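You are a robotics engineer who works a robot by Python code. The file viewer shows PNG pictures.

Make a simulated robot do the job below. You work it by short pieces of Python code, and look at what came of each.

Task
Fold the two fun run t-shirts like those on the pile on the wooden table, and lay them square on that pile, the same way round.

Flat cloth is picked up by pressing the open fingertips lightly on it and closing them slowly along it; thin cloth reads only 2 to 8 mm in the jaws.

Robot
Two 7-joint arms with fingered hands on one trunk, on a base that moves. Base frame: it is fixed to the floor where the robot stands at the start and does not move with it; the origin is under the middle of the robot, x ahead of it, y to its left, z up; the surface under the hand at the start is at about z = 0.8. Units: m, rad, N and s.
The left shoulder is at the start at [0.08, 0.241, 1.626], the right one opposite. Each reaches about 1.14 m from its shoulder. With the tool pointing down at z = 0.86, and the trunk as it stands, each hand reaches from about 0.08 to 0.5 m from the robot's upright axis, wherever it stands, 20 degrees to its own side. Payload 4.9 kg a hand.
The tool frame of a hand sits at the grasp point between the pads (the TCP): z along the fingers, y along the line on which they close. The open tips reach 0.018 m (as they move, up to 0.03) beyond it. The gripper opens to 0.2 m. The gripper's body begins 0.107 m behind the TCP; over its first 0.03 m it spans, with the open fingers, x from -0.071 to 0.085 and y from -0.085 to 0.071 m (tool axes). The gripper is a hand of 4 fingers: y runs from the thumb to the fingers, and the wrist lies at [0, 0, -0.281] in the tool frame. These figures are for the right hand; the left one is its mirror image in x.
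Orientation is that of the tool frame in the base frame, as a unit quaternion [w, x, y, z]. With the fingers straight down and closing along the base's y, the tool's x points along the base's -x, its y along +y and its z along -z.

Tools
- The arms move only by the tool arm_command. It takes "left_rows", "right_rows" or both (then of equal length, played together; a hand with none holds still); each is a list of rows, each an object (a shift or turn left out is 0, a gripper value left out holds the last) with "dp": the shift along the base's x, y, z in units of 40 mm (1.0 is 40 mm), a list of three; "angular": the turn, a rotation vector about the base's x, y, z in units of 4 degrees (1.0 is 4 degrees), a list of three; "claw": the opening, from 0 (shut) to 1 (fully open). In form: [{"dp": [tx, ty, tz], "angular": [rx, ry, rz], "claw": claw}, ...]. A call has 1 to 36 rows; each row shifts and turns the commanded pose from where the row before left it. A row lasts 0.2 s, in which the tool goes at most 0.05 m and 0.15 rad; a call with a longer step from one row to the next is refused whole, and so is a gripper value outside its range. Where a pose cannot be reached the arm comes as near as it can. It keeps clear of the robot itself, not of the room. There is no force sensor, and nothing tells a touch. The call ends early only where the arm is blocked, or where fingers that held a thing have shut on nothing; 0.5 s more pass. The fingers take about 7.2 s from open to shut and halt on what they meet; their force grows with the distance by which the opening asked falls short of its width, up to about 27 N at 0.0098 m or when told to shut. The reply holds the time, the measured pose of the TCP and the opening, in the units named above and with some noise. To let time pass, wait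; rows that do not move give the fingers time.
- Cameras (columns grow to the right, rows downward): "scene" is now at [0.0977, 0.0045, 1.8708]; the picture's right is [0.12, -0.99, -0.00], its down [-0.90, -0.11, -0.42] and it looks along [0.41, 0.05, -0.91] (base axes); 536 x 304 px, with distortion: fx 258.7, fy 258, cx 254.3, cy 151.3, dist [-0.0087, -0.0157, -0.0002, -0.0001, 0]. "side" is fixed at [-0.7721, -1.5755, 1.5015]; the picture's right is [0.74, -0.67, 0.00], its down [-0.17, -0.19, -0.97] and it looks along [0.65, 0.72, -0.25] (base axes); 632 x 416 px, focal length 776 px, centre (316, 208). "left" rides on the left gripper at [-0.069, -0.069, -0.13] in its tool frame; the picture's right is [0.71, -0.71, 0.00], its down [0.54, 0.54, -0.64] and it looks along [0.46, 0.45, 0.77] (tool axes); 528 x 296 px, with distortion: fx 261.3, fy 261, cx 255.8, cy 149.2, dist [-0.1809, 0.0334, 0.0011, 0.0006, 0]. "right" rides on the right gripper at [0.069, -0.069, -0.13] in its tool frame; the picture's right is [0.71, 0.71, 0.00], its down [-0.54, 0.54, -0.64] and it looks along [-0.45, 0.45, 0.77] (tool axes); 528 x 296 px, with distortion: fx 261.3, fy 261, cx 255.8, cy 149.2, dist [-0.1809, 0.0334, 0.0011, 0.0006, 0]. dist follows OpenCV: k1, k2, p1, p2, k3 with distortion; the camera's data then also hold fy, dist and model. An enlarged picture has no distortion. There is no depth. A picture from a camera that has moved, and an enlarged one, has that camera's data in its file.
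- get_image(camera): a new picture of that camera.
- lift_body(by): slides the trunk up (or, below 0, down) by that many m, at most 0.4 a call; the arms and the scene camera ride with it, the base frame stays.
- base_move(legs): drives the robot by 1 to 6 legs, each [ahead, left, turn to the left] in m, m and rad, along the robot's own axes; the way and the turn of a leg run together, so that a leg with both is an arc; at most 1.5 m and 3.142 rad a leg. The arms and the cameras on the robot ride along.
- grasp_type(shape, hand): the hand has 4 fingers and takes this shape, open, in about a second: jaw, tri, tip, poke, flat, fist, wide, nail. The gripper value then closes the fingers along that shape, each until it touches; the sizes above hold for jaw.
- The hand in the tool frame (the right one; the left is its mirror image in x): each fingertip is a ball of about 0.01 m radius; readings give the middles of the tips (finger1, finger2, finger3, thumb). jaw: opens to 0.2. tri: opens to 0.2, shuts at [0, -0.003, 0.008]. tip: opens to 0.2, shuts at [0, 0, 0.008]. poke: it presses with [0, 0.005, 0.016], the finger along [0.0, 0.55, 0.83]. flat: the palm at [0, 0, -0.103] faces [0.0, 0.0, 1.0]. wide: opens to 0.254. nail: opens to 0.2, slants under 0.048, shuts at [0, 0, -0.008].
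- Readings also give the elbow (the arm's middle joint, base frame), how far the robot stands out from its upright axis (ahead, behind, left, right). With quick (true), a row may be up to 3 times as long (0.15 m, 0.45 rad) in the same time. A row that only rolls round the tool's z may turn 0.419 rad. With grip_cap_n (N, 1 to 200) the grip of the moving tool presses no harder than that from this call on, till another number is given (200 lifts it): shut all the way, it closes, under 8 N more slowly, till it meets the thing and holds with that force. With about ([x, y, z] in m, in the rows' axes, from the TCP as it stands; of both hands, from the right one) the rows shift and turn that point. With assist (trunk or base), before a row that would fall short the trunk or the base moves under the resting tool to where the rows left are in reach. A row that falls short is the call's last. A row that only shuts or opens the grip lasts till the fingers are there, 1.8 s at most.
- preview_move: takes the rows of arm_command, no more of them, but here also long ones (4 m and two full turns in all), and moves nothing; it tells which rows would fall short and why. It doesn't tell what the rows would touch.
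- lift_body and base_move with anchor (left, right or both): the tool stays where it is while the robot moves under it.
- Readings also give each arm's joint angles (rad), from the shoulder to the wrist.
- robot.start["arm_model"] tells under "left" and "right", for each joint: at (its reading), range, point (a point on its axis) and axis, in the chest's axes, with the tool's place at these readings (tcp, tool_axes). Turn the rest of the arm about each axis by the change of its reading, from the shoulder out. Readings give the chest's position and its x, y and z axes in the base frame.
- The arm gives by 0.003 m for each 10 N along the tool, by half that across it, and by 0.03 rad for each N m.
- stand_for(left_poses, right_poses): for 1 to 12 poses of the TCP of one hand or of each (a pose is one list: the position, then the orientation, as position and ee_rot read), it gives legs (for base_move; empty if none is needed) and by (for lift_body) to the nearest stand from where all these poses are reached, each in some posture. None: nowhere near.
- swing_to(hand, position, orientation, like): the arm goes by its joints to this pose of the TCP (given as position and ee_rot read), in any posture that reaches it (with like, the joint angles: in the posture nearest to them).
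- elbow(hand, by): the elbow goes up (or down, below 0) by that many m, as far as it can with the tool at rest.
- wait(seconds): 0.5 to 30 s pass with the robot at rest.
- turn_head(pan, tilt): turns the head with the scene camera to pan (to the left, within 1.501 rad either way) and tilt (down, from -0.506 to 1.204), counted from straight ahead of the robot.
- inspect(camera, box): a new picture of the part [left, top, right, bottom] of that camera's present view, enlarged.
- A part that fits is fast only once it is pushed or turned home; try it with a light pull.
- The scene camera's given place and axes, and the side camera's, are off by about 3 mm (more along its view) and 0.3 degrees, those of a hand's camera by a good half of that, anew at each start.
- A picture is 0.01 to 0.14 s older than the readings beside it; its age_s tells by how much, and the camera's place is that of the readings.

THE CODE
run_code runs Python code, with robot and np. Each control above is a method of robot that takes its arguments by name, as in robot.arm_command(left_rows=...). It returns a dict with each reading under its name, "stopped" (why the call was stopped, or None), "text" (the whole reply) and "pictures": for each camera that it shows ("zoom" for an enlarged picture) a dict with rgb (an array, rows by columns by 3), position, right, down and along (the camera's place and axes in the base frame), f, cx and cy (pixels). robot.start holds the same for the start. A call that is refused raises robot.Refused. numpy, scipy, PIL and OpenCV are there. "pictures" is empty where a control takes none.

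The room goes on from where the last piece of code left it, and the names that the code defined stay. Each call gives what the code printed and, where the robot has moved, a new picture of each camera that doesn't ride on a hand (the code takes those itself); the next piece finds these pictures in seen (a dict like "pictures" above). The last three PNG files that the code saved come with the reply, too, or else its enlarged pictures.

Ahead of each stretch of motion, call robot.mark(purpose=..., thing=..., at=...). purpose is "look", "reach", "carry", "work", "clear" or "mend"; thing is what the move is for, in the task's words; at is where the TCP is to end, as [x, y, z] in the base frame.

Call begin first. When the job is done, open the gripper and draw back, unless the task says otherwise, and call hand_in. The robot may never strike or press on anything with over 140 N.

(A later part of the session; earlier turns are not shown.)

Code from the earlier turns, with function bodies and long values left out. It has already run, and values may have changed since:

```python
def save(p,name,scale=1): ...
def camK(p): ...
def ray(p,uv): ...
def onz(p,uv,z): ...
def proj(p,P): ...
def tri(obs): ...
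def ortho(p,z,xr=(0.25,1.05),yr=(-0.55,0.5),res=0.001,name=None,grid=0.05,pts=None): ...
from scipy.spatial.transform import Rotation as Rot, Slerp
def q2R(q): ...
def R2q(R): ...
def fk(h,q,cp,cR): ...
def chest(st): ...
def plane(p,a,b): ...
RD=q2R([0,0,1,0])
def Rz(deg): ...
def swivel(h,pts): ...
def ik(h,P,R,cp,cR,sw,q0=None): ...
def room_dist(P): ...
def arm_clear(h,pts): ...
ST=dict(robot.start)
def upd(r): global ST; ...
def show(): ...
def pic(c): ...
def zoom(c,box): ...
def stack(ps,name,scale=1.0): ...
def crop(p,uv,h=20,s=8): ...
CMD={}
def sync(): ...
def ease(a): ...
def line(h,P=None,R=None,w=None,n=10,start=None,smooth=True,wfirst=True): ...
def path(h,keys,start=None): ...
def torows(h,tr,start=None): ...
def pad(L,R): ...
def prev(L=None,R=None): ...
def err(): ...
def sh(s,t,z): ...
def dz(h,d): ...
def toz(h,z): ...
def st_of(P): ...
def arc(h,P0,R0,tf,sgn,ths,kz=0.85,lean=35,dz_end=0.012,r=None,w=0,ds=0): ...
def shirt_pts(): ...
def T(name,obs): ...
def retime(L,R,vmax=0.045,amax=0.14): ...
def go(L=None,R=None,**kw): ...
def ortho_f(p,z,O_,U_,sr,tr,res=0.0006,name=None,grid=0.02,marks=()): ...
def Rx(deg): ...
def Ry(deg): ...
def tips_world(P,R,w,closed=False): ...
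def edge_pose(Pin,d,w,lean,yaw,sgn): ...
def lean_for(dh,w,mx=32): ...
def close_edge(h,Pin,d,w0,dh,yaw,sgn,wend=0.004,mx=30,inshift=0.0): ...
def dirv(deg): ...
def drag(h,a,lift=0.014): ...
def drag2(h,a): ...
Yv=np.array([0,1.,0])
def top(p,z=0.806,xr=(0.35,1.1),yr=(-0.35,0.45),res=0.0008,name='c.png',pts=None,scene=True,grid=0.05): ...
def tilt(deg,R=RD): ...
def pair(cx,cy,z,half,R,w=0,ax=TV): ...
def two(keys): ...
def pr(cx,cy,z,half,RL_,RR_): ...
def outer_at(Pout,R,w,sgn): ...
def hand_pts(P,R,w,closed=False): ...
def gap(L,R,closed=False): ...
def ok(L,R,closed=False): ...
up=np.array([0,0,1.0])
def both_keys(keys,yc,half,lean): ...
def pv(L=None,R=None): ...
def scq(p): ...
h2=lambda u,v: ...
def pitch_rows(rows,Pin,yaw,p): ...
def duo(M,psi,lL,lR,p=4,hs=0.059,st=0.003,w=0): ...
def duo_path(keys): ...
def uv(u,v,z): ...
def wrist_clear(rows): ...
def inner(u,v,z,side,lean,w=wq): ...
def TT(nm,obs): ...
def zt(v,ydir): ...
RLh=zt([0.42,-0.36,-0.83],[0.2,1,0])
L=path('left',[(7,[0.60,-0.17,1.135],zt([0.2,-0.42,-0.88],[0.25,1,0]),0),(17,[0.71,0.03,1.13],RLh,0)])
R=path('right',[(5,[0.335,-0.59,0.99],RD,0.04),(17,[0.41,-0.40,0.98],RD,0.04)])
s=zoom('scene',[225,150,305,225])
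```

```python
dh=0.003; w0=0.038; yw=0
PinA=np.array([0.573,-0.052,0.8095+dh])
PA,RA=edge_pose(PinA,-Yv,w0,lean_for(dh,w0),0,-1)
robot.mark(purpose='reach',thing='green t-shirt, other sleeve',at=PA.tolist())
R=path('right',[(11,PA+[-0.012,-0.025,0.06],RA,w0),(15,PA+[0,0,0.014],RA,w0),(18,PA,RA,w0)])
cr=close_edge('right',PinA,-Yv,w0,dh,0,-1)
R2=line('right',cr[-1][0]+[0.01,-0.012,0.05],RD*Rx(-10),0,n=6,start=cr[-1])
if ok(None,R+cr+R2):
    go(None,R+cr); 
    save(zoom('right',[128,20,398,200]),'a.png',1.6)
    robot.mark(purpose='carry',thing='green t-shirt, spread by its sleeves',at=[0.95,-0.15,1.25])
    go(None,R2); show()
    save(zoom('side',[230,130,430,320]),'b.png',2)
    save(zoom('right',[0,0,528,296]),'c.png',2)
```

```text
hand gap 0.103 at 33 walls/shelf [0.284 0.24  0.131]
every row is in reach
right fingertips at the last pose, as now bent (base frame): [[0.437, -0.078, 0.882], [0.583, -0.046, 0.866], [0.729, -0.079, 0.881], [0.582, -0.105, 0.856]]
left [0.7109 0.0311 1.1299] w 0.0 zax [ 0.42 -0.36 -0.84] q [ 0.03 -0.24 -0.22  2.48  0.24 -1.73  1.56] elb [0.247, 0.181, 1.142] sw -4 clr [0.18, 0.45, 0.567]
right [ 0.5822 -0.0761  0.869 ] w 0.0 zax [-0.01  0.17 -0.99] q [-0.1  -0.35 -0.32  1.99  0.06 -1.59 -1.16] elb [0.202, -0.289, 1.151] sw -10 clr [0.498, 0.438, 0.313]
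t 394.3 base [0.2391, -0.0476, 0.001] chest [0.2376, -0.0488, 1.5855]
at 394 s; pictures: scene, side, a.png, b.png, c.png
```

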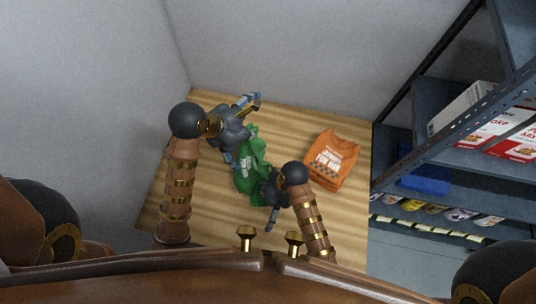

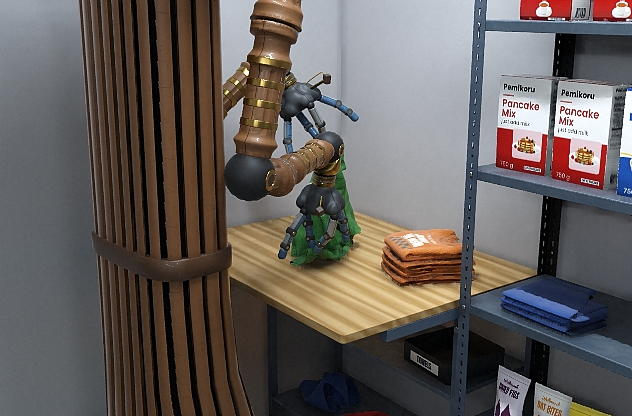

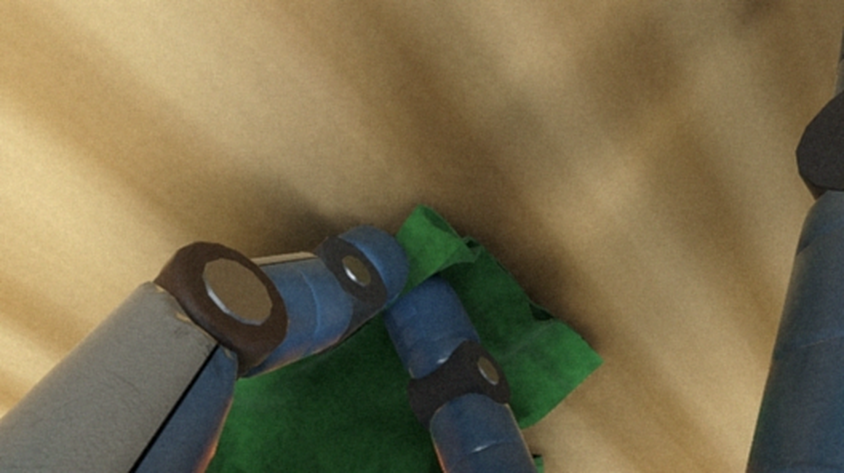

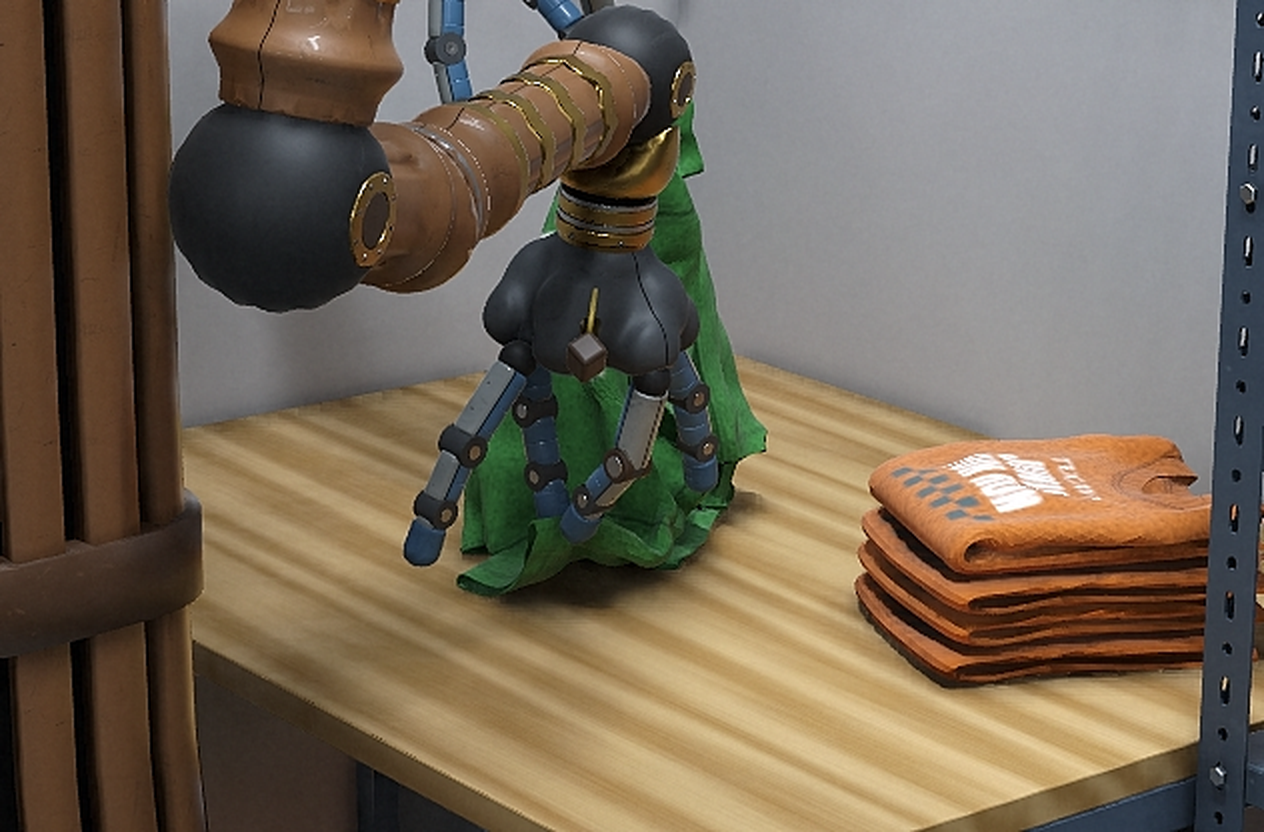

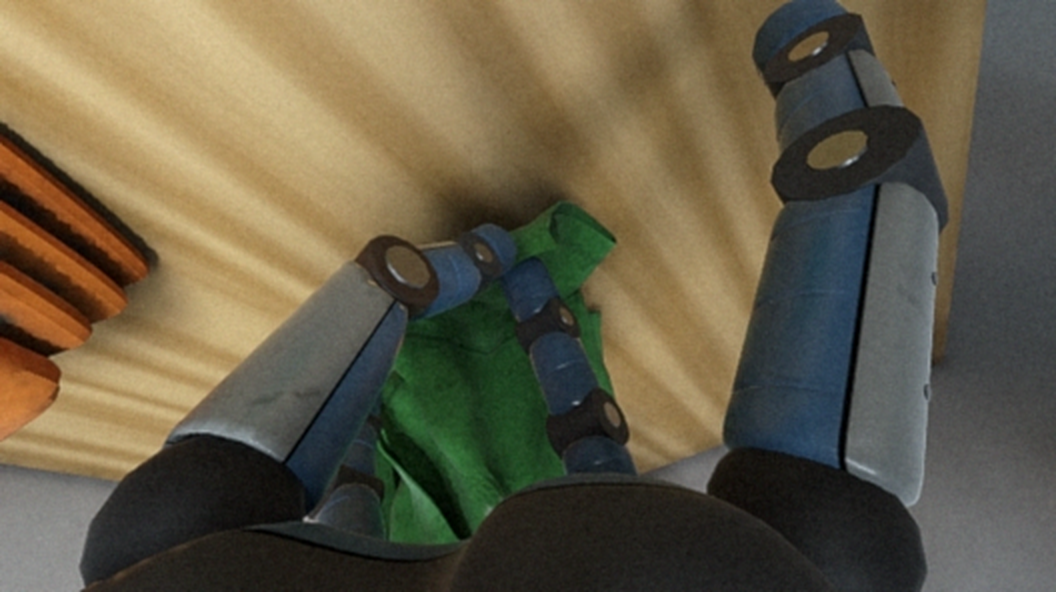

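```python
print(tilt(18,RD).apply([0,0,1]))
RLs=tilt(18,Rz(22)*RD*Rx(4)); RRs=tilt(18,Rz(45)*RD*Rx(0))
L=path('left',[(8,[0.76,0.14,1.14],zt([0.40,-0.22,-0.88],[-0.05,1,0]),0),(18,[0.82,0.270,1.14],RLs,0)])
R=path('right',[(8,[0.63,-0.125,1.01],tilt(8,Rz(18)*RD*Rx(-8)),0),(18,[0.82,-0.150,1.14],RRs,0)])
print(wrist_clear(L),wrist_clear(R),[round(float(np.linalg.norm(l[0]-r[0])),3) for l,r in zip(L,R)])
if ok(L,R,True):
    go(L,R)
    r=upd(robot.lift_body(by=0.14)); sync(); show()
    CMD['left'][2]=0; CMD['right'][2]=0
    save(zoom('side',[230,60,450,290]),'b.png',2)
    stack([pic('left'),pic('right')],'a.png',1.6)
    save(zoom('scene',[130,50,370,210]),'c.png',2.2)
```

```text
[ 0.30901699  0.         -0.95105652]
[0.076, 0.326, 0.566] [0.502, 0.281, 0.273] [0.308, 0.305, 0.301, 0.3, 0.302, 0.307, 0.315, 0.323, 0.33, 0.338, 0.347, 0.359, 0.372, 0.385, 0.399, 0.41, 0.417, 0.42]
hand gap 0.099 at 0 walls/shelf [0.069 0.162 0.24 ]
right hand would fall short: row 14 (row 14: joint 1, 6 at its end (1 is at the shoulder); short by 0.031 m and 0.07 rad; another posture of the arm reaches the last pose; with assist the robot looks for a place from which the rows are in reach)
left fingertips at the last pose, as now bent (base frame): [[0.924, 0.313, 1.167], [0.816, 0.278, 1.124], [0.72, 0.227, 1.101], [0.824, 0.267, 1.133]]
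right fingertips at the last pose, as now bent (base frame): [[0.744, -0.231, 1.109], [0.818, -0.144, 1.128], [0.9, -0.068, 1.158], [0.829, -0.157, 1.133]]
at 394 s; pictures: scene, side
```

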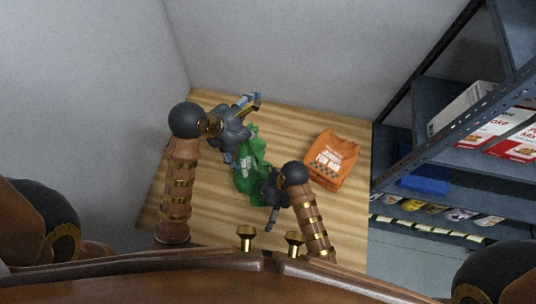

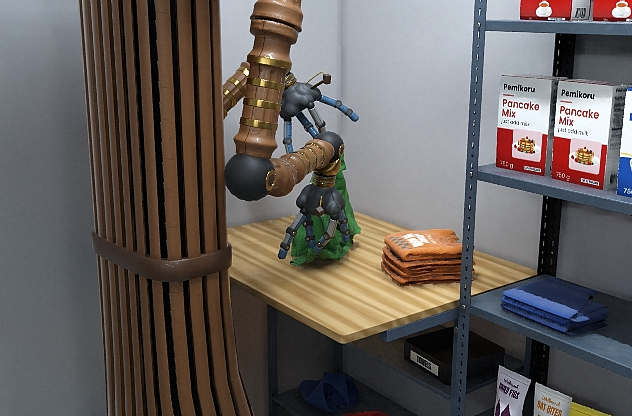

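```python
for t1,t2,ln,x1 in [(14,24,-8,0.63),(14,24,0,0.65),(16,26,-14,0.66),(12,20,6,0.66),(18,28,-8,0.68)]:
    RRs=tilt(t2,Rz(45)*RD*Rx(0))
    R=path('right',[(8,[x1,-0.125,1.01],tilt(t1,Rz(18)*RD*Rx(ln)),0),(18,[0.82,-0.150,1.14],RRs,0)])
    print(t1,t2,ln,x1,pv(L,R))
```

```text
14 24 -8 0.63 every row is in reach
14 24 0 0.65 every row is in reach
16 26 -14 0.66 every row is in reach
12 20 6 0.66 every row is in reach
18 28 -8 0.68 every row is in reach
at 394 s; pictures: scene, side
```

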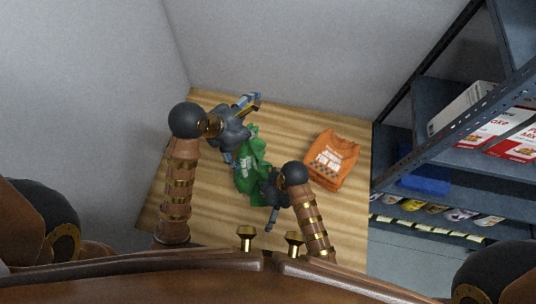

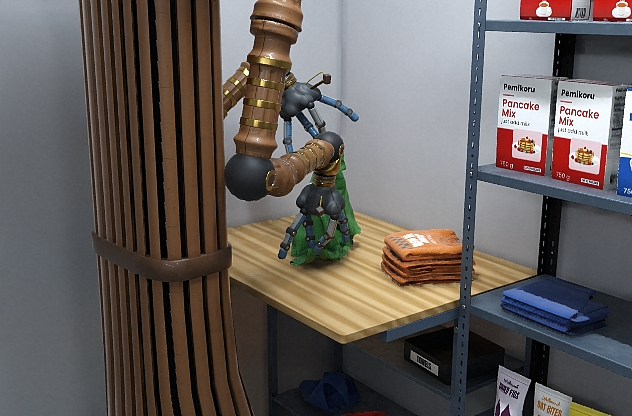

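```python
RRs=tilt(22,Rz(45)*RD)
R=path('right',[(8,[0.64,-0.125,1.01],tilt(14,Rz(18)*RD*Rx(-4)),0),(18,[0.82,-0.150,1.14],RRs,0)])
if ok(L,R,True):
    go(L,R)
    r=upd(robot.lift_body(by=0.14)); sync(); show()
    CMD['left'][2]=0; CMD['right'][2]=0
    save(zoom('side',[230,60,450,290]),'b.png',2)
    stack([pic('left'),pic('right')],'a.png',1.6)
    save(zoom('scene',[130,50,370,210]),'c.png',2.2)
```

```text
hand gap 0.099 at 0 walls/shelf [0.069 0.164 0.24 ]
every row is in reach
left fingertips at the last pose, as now bent (base frame): [[0.924, 0.313, 1.167], [0.816, 0.278, 1.124], [0.72, 0.227, 1.101], [0.824, 0.267, 1.133]]
right fingertips at the last pose, as now bent (base frame): [[0.746, -0.231, 1.104], [0.818, -0.144, 1.128], [0.899, -0.068, 1.164], [0.83, -0.157, 1.133]]
left [0.821  0.2714 1.279 ] w 0.0 zax [ 0.33 -0.07 -0.94] q [ 0.54  0.13 -0.34  2.22  0.2  -2.01  1.84] elb [0.404, 0.231, 1.287] sw 2 clr [0.072, 0.331, 0.689]
right [ 0.8195 -0.1498  1.2795] w 0.0 zax [ 0.38  0.   -0.93] q [-0.18  0.11 -0.17  2.22 -0.12 -1.97 -2.07] elb [0.404, -0.267, 1.286] sw 1 clr [0.511, 0.306, 0.242]
t 401.6 base [0.2391, -0.0476, 0.001] chest [0.2405, -0.048, 1.7254]
at 404 s; pictures: scene, side, b.png, a.png, c.png
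```

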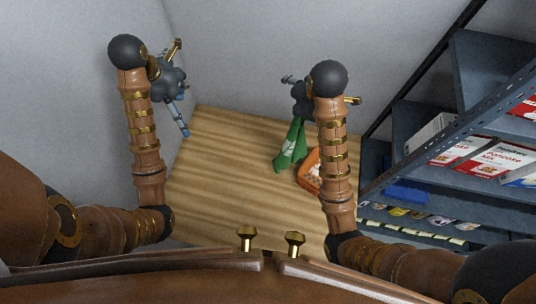

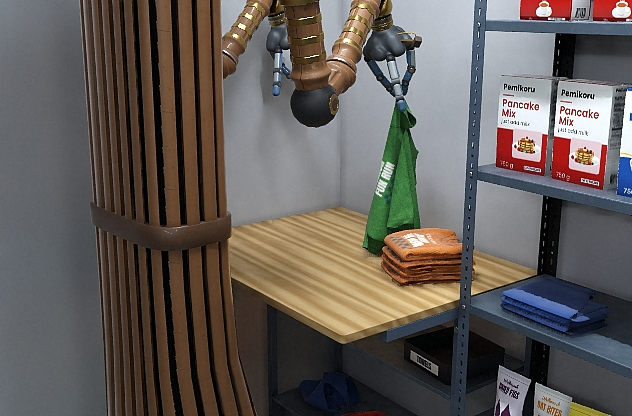

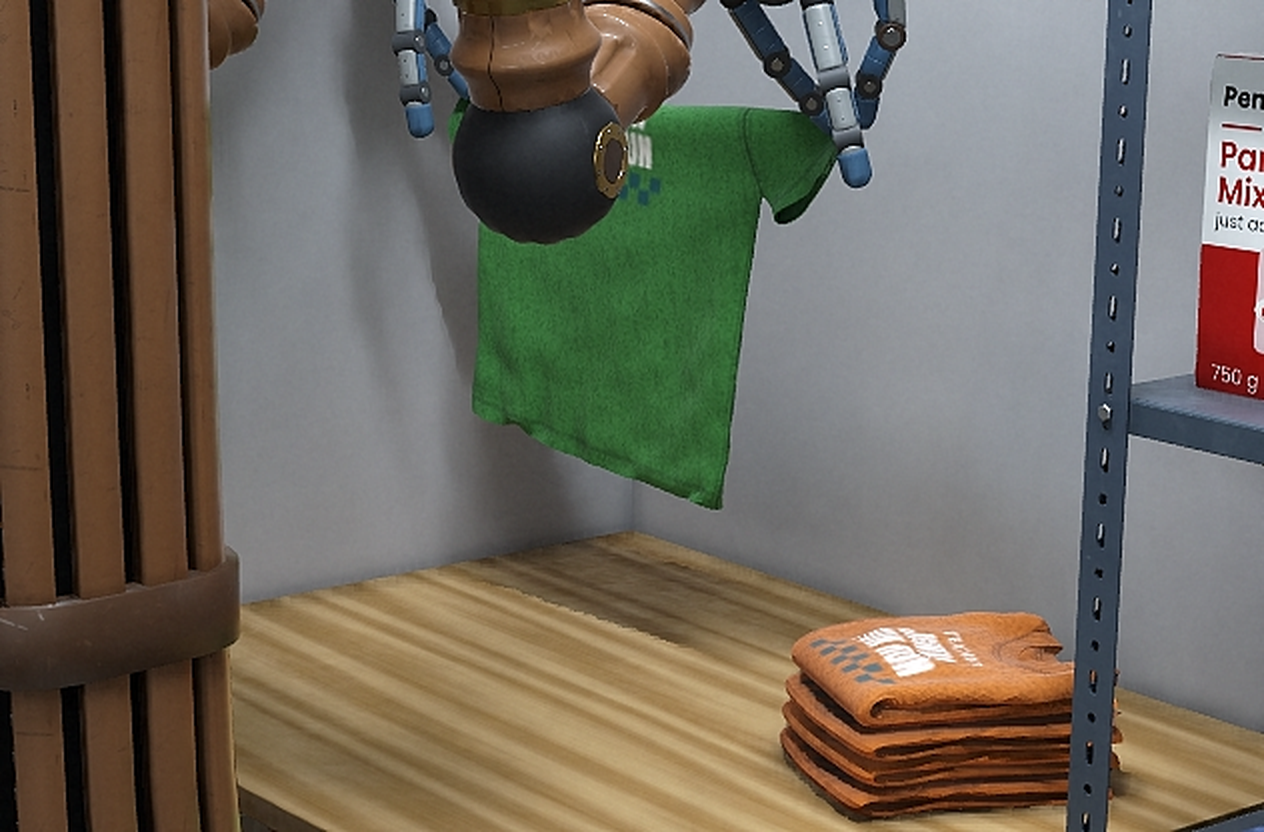

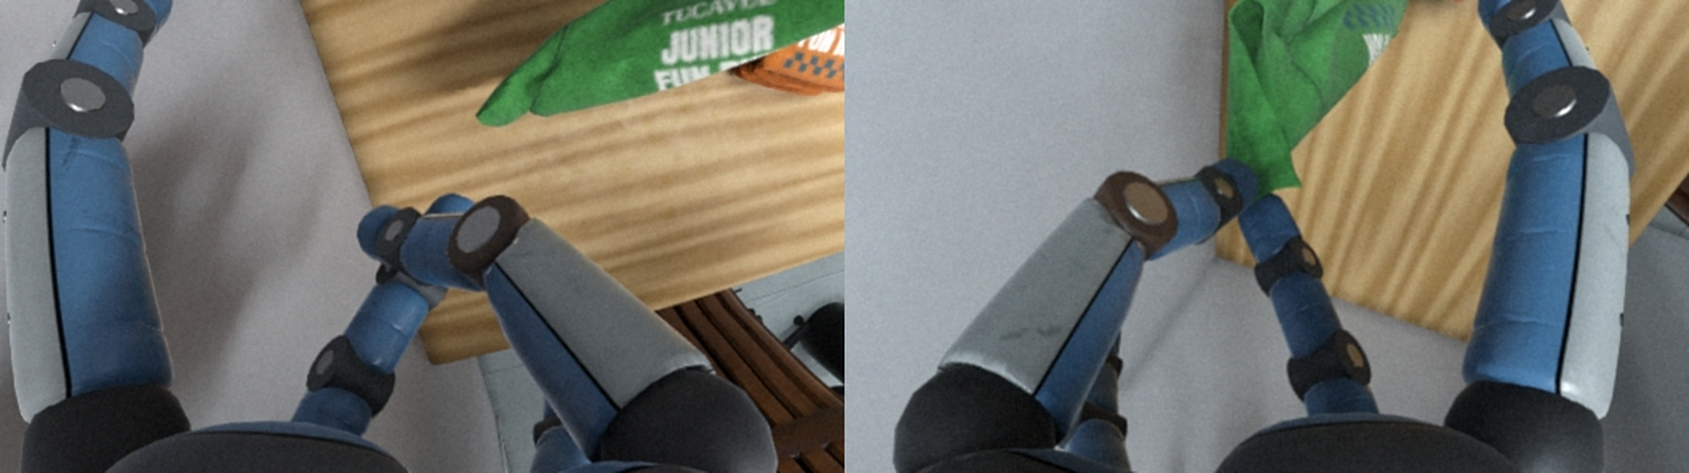

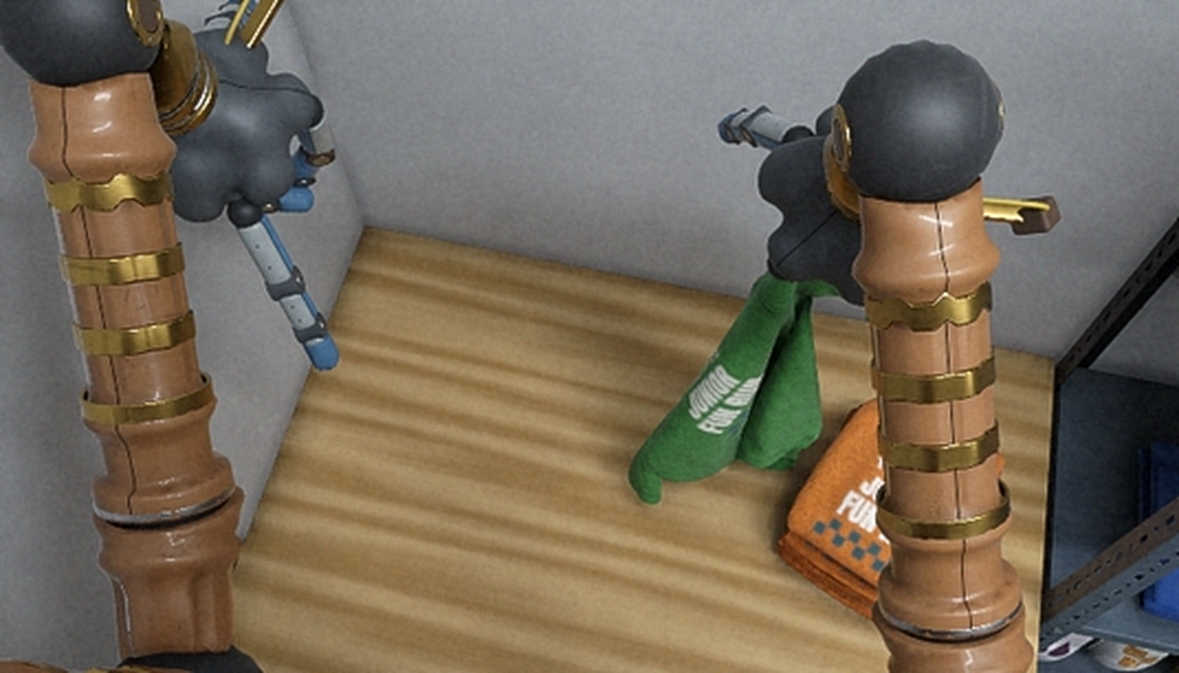

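```python
r=upd(robot.wait(seconds=1.0)); print(ST['left_fingertips'],ST['right_fingertips'],ST['left_grip_width'])
save(zoom('side',[300,90,500,300]),'b.png',2)
stack([zoom('left',[0,0,528,296]),zoom('right',[0,0,528,296])],'a.png',1.6)
save(zoom('scene',[240,90,370,210]),'c.png',2.2)
```

```text
[[-0.1337, 0.0002, -0.0033], [0.008, 0.006, 0.0043], [0.1368, 0.0007, -0.0059], [0.0005, -0.0088, 0.0069]] [[0.1148, 0.0004, 0.006], [-0.0022, 0.0088, 0.0114], [-0.1159, -0.0003, 0.0068], [0.0001, -0.0113, 0.0104]] 0.0026
at 410 s; pictures: scene, side, b.png, a.png, c.png
```

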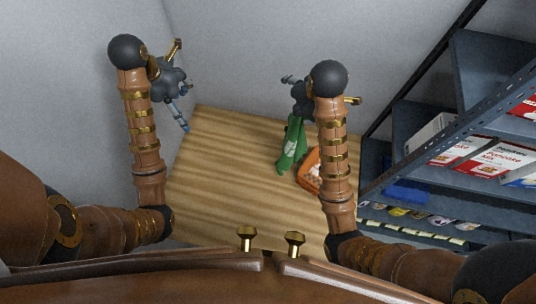

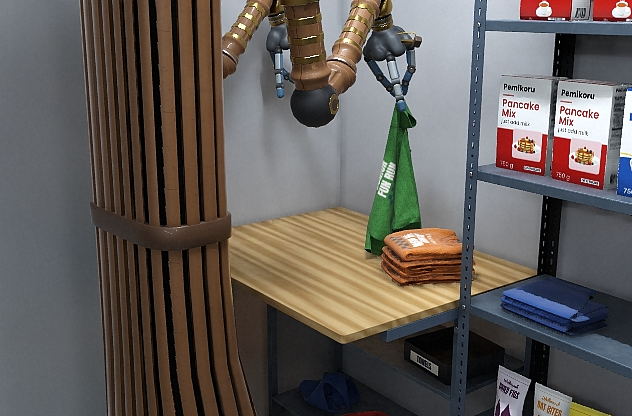

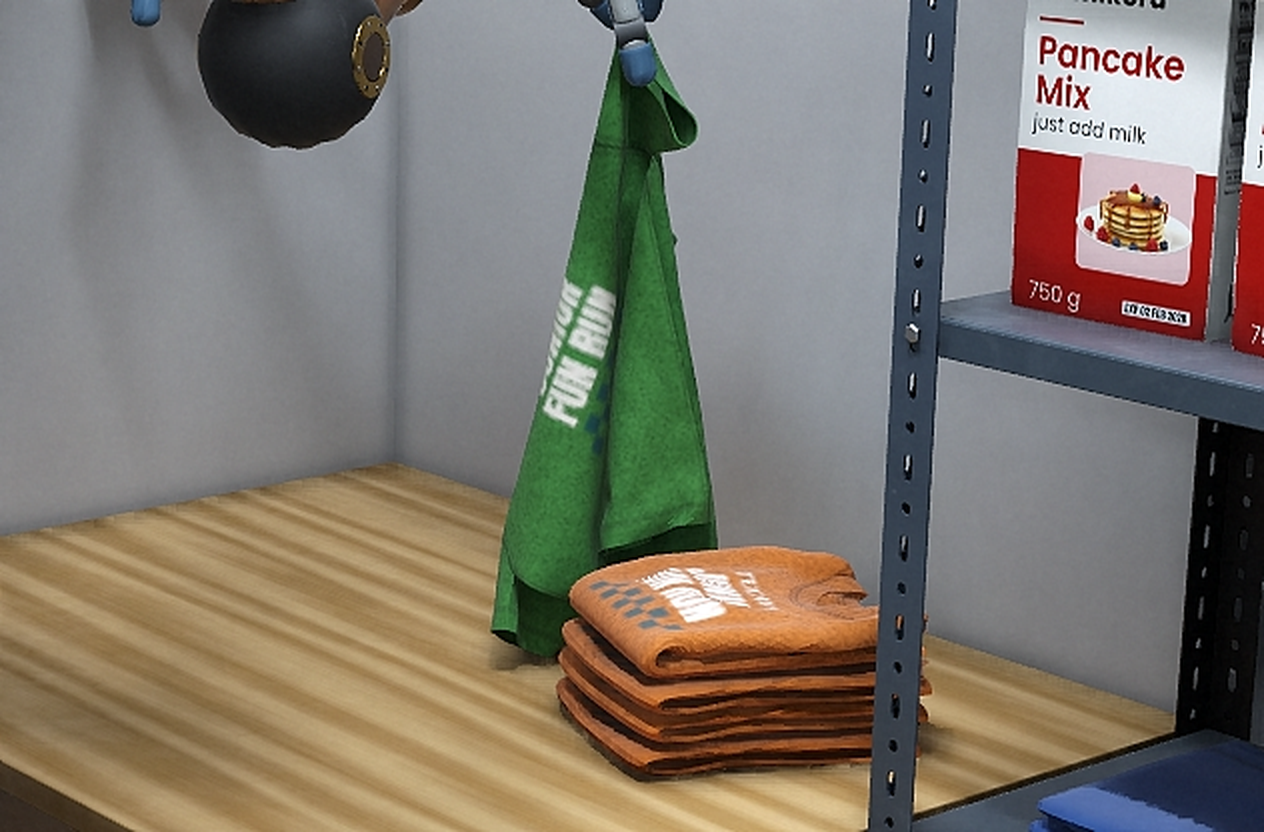

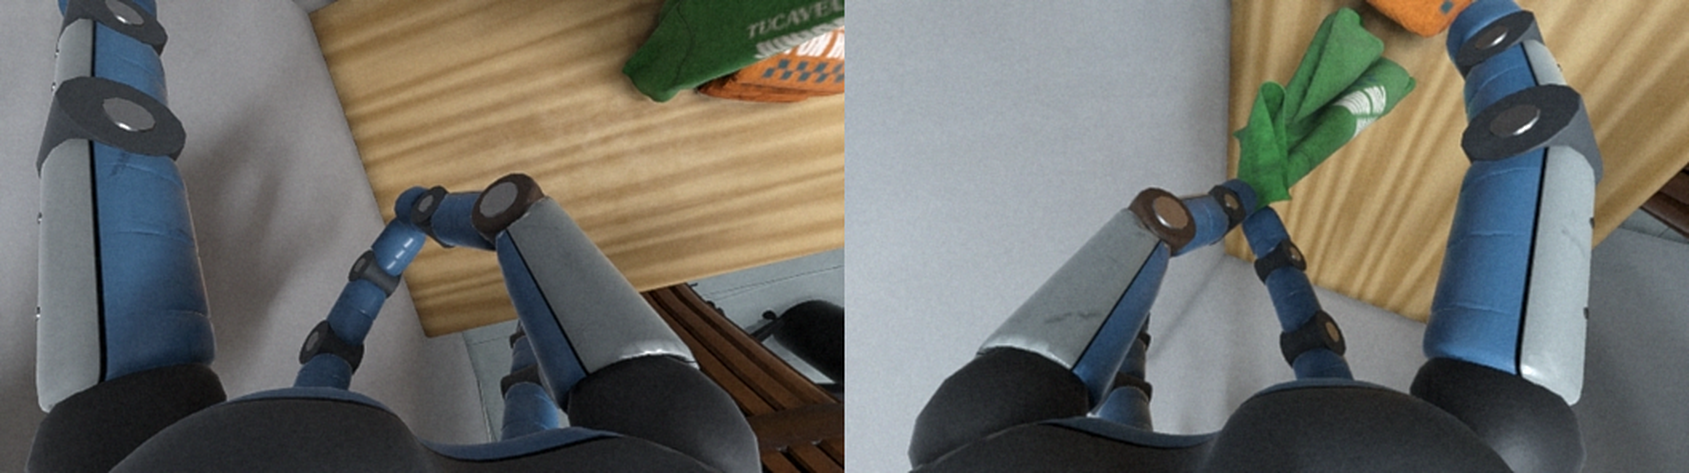

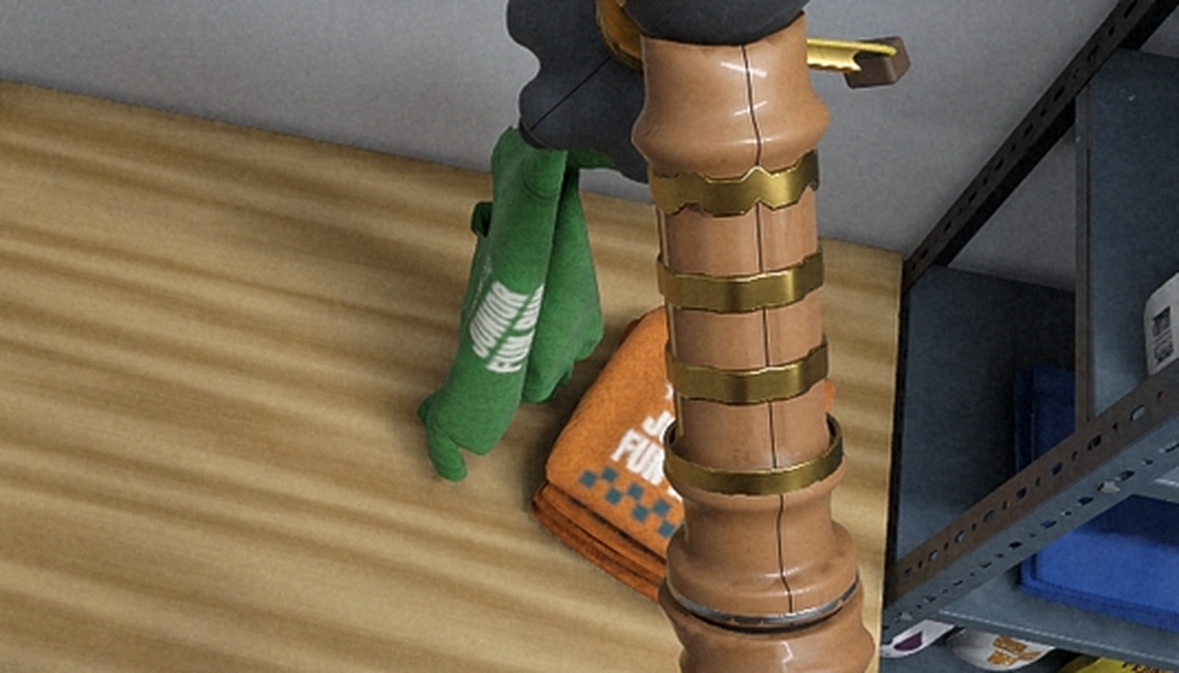

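```python
robot.mark(purpose='mend',thing='green t-shirt, slipped sleeve',at=[0.95,0.0,1.13])
R=path('right',[(6,[0.86,-0.085,1.255],tilt(20,Rz(45)*RD),0),(16,[0.95,0.005,1.125],tilt(15,Rz(45)*RD),0)])
L=path('left',[(16,[0.66,0.17,0.99],RD,0.038)])
if ok(L,R):
    go(L,R); show(); print(ST['left_fingertips'])
    save(zoom('side',[300,130,470,290]),'b.png',2)
    s=zoom('scene',[220,100,330,200]); top(s,0.805,xr=(0.62,1.05),yr=(-0.26,0.17),res=0.0005,name='c.png',grid=0.02)
    save(zoom('right',[0,0,528,296]),'a.png',2)
```

```text
hand gap 0.191 at 8 walls/shelf [0.06  0.031 0.22 ]
every row is in reach
left fingertips at the last pose, as now bent (base frame): [[0.786, 0.17, 0.99], [0.657, 0.176, 0.987], [0.528, 0.168, 0.991], [0.659, 0.161, 0.986]]
right fingertips at the last pose, as now bent (base frame): [[0.873, -0.077, 1.099], [0.949, 0.012, 1.114], [1.031, 0.087, 1.139], [0.96, -0.003, 1.118]]
left [0.6592 0.1688 0.9907] w 0.0378 zax [ 0.    0.01 -1.  ] q [ 0.4  -0.28 -0.36  1.91 -0.1  -1.63  1.51] elb [0.24, 0.144, 1.285] sw -10 clr [0.179, 0.389, 0.596]
right [0.9502 0.0053 1.1249] w 0.0 zax [ 0.26 -0.01 -0.97] q [-0.32  0.43 -0.24  1.41 -0.04 -1.6  -1.82] elb [0.524, -0.21, 1.335] sw 6 clr [0.342, 0.157, 0.244]
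t 414.3 base [0.2391, -0.0476, 0.001] chest [0.2408, -0.048, 1.7254]
[[-0.1459, 0.0, -0.0125], [-0.0002, 0.0286, 0.0074], [0.1451, -0.0002, -0.0116], [0.0, -0.0285, 0.0077]]
at 414 s; pictures: scene, side, b.png, c.png, a.png
```

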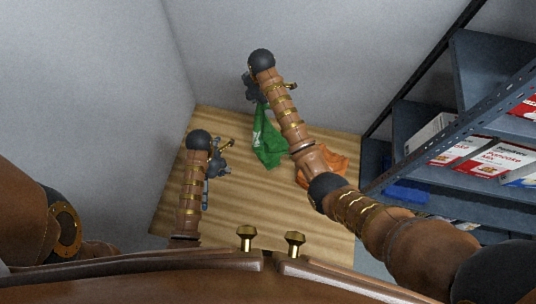

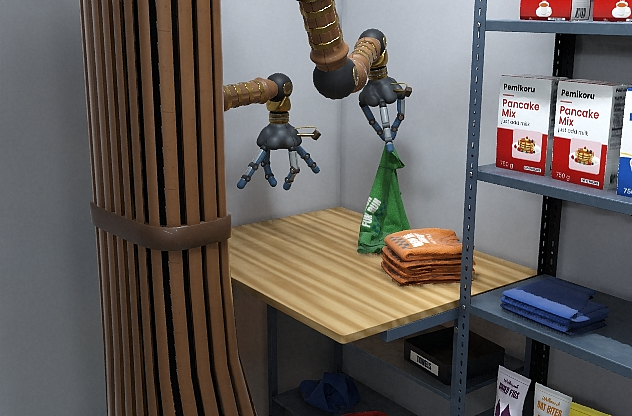

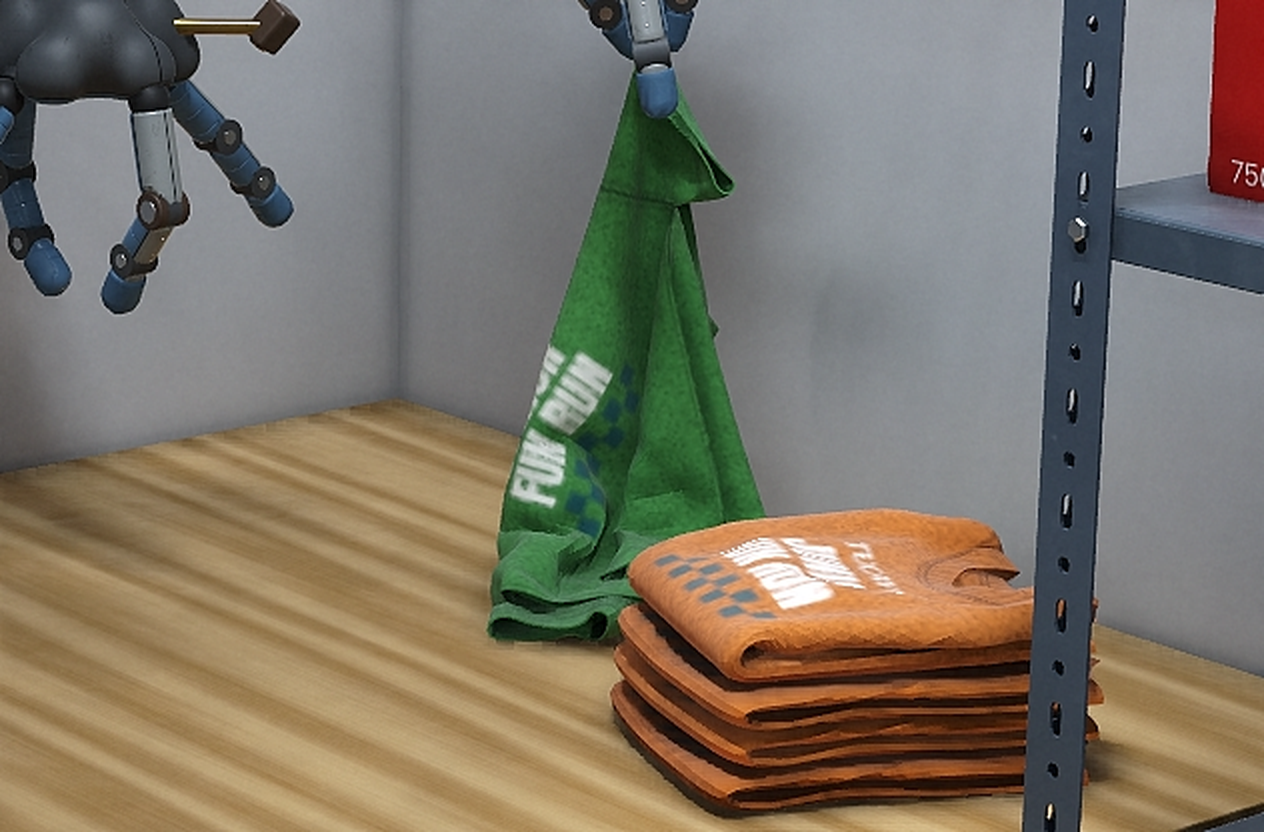

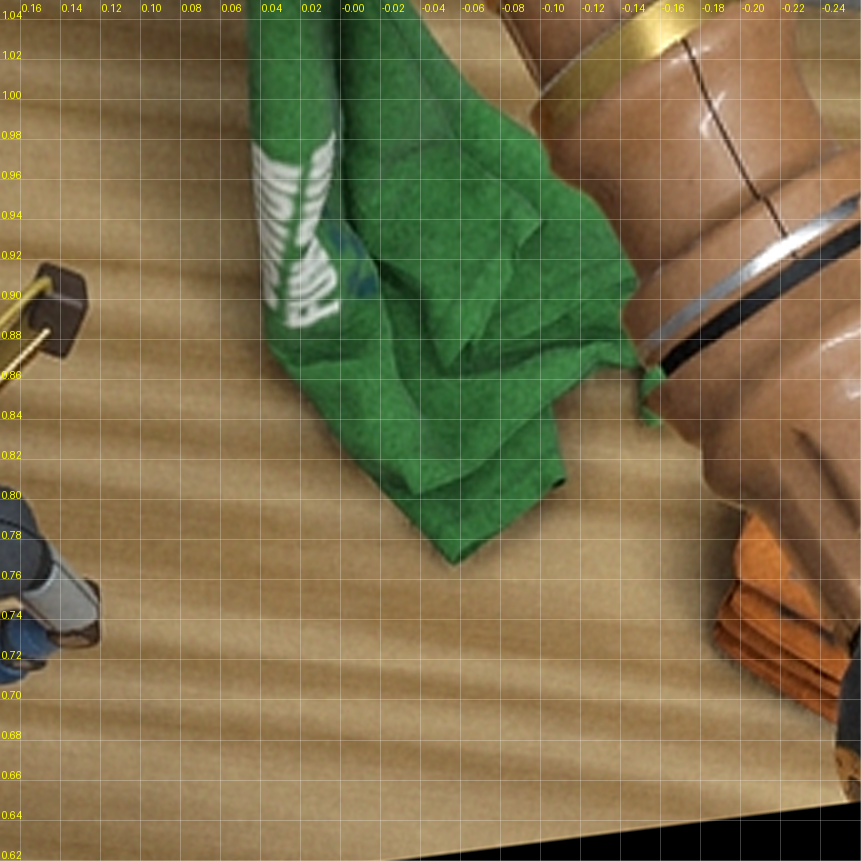

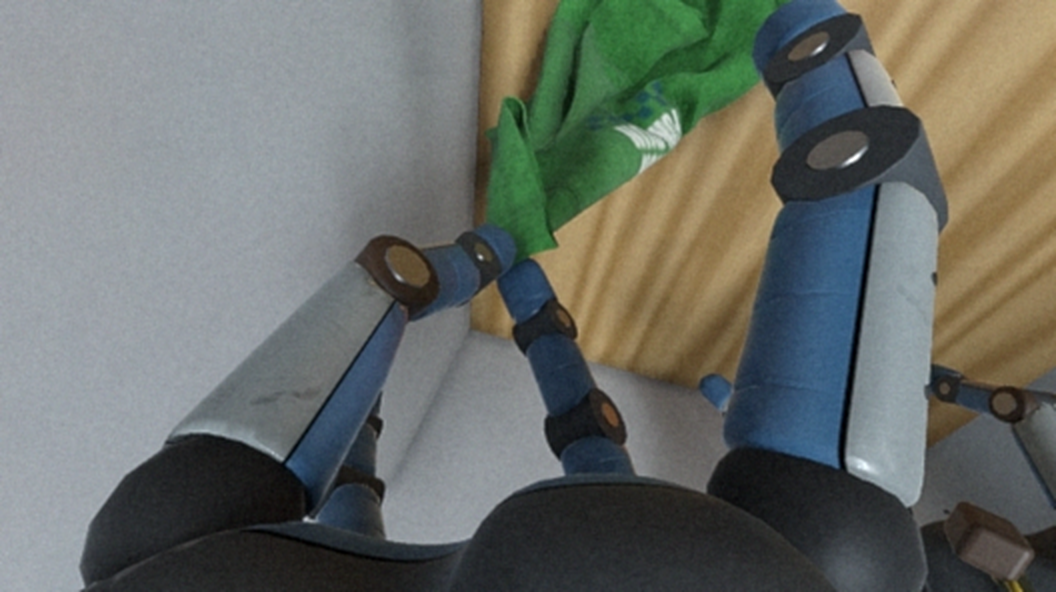

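```python
save(zoom('side',[350,220,405,262]),'b.png',2)
s=zoom('scene',[248,132,298,178]); top(s,0.808,xr=(0.74,0.92),yr=(-0.17,0.06),res=0.00022,name='c.png',grid=0.02)
save(zoom('right',[260,0,400,80]),'a.png',2)
```

```text
at 414 s; pictures: b.png, c.png, a.png
```

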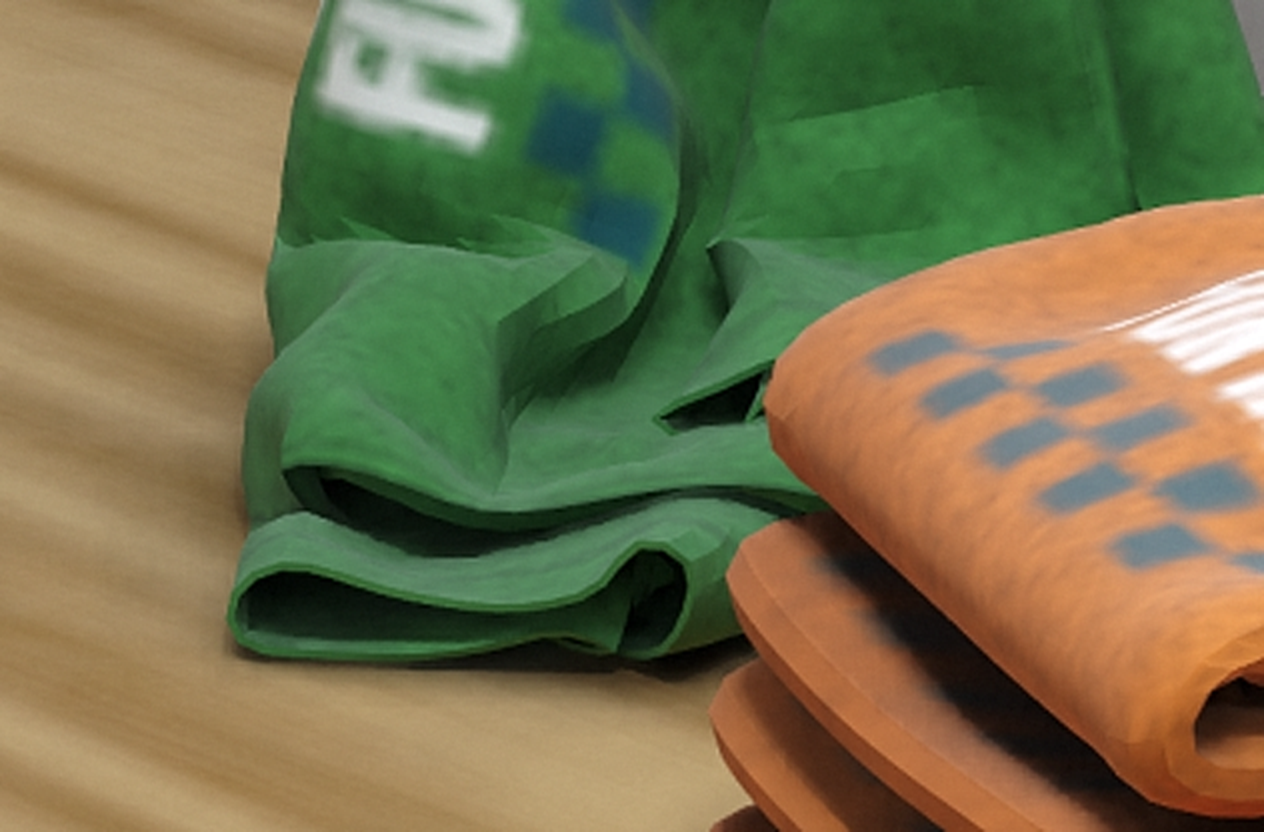

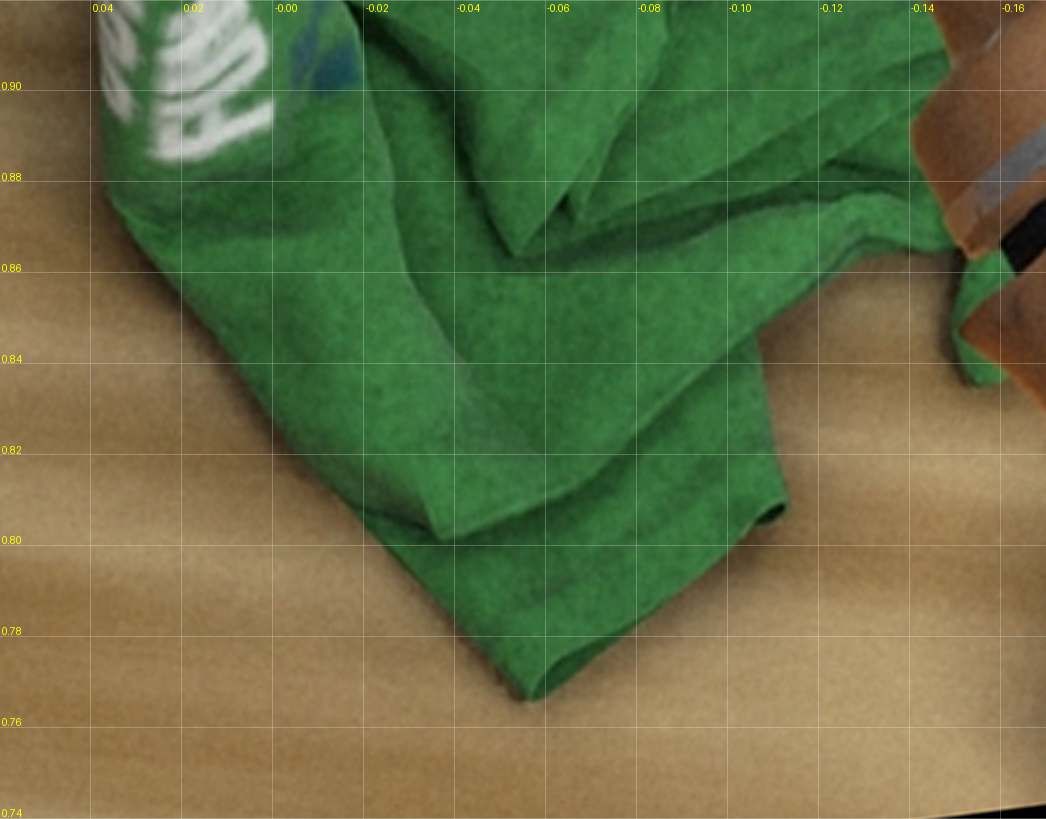

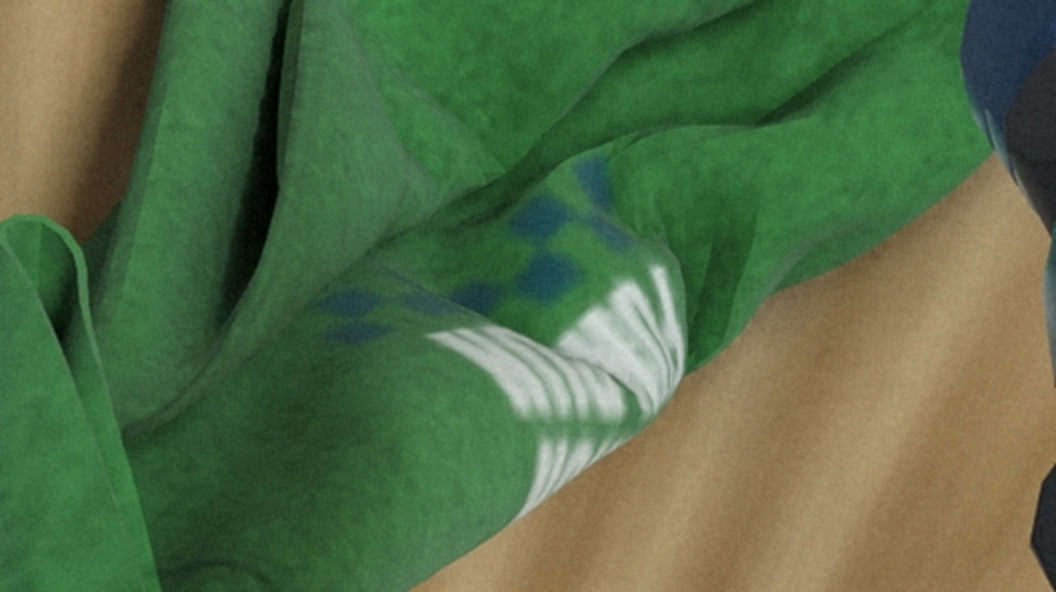

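```python
yw=-45; dB=Rz(yw).apply(-Yv); w0=0.036; dh=0.004
PinB=np.array([0.808,-0.060,0.8095+dh])
PB,RB=edge_pose(PinB,dB,w0,lean_for(dh,w0),yw,-1); print(PB,dB)
robot.mark(purpose='mend',thing='green t-shirt, slipped sleeve',at=PB.tolist())
L=path('left',[(7,[0.70,0.05,0.905],Rz(-25)*RD,w0),(13,PB+dB*0.016+up*0.045,RB,w0),(17,PB+dB*0.010+up*0.011,RB,w0),(20,PB+up*0.008,RB,w0),(22,PB,RB,w0)])
cl=close_edge('left',PinB,dB,w0,dh,yw,-1)
if ok(L+cl,None):
    go(L,None); show()
    a=zoom('left',[100,0,440,220])
    go(cl,None); print(ST['left_fingertips'])
    stack([a,zoom('left',[100,0,440,220])],'a.png',1.6)
    save(zoom('side',[330,180,440,275]),'b.png',2)
```

```text
[ 0.78784752 -0.08015248  0.81947957] [-0.70710678 -0.70710678  0.        ]
hand gap 0.107 at 10 walls/shelf [0.185 0.031 0.288]
every row is in reach
left fingertips at the last pose, as now bent (base frame): [[0.9, -0.175, 0.833], [0.819, -0.049, 0.817], [0.694, 0.03, 0.831], [0.779, -0.09, 0.807]]
left [ 0.7871 -0.0822  0.8207] w 0.0358 zax [ 0.05  0.05 -1.  ] q [-0.14  0.39 -0.8   0.8   0.23 -1.1   1.58] elb [0.506, 0.135, 1.324] sw 25 clr [0.18, 0.251, 0.339]
right [0.9499 0.0046 1.1251] w 0.0 zax [ 0.26 -0.   -0.97] q [-0.32  0.42 -0.24  1.41 -0.04 -1.6  -1.82] elb [0.523, -0.21, 1.335] sw 6 clr [0.343, 0.157, 0.243]
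t 418.9 base [0.2391, -0.0476, 0.001] chest [0.2421, -0.049, 1.7259]
[[-0.1361, 0.0005, -0.0057], [0.0002, 0.0072, 0.012], [0.135, 0.0004, -0.0033], [0.0011, -0.0055, 0.0102]]
at 422 s; pictures: scene, side, a.png, b.png
```

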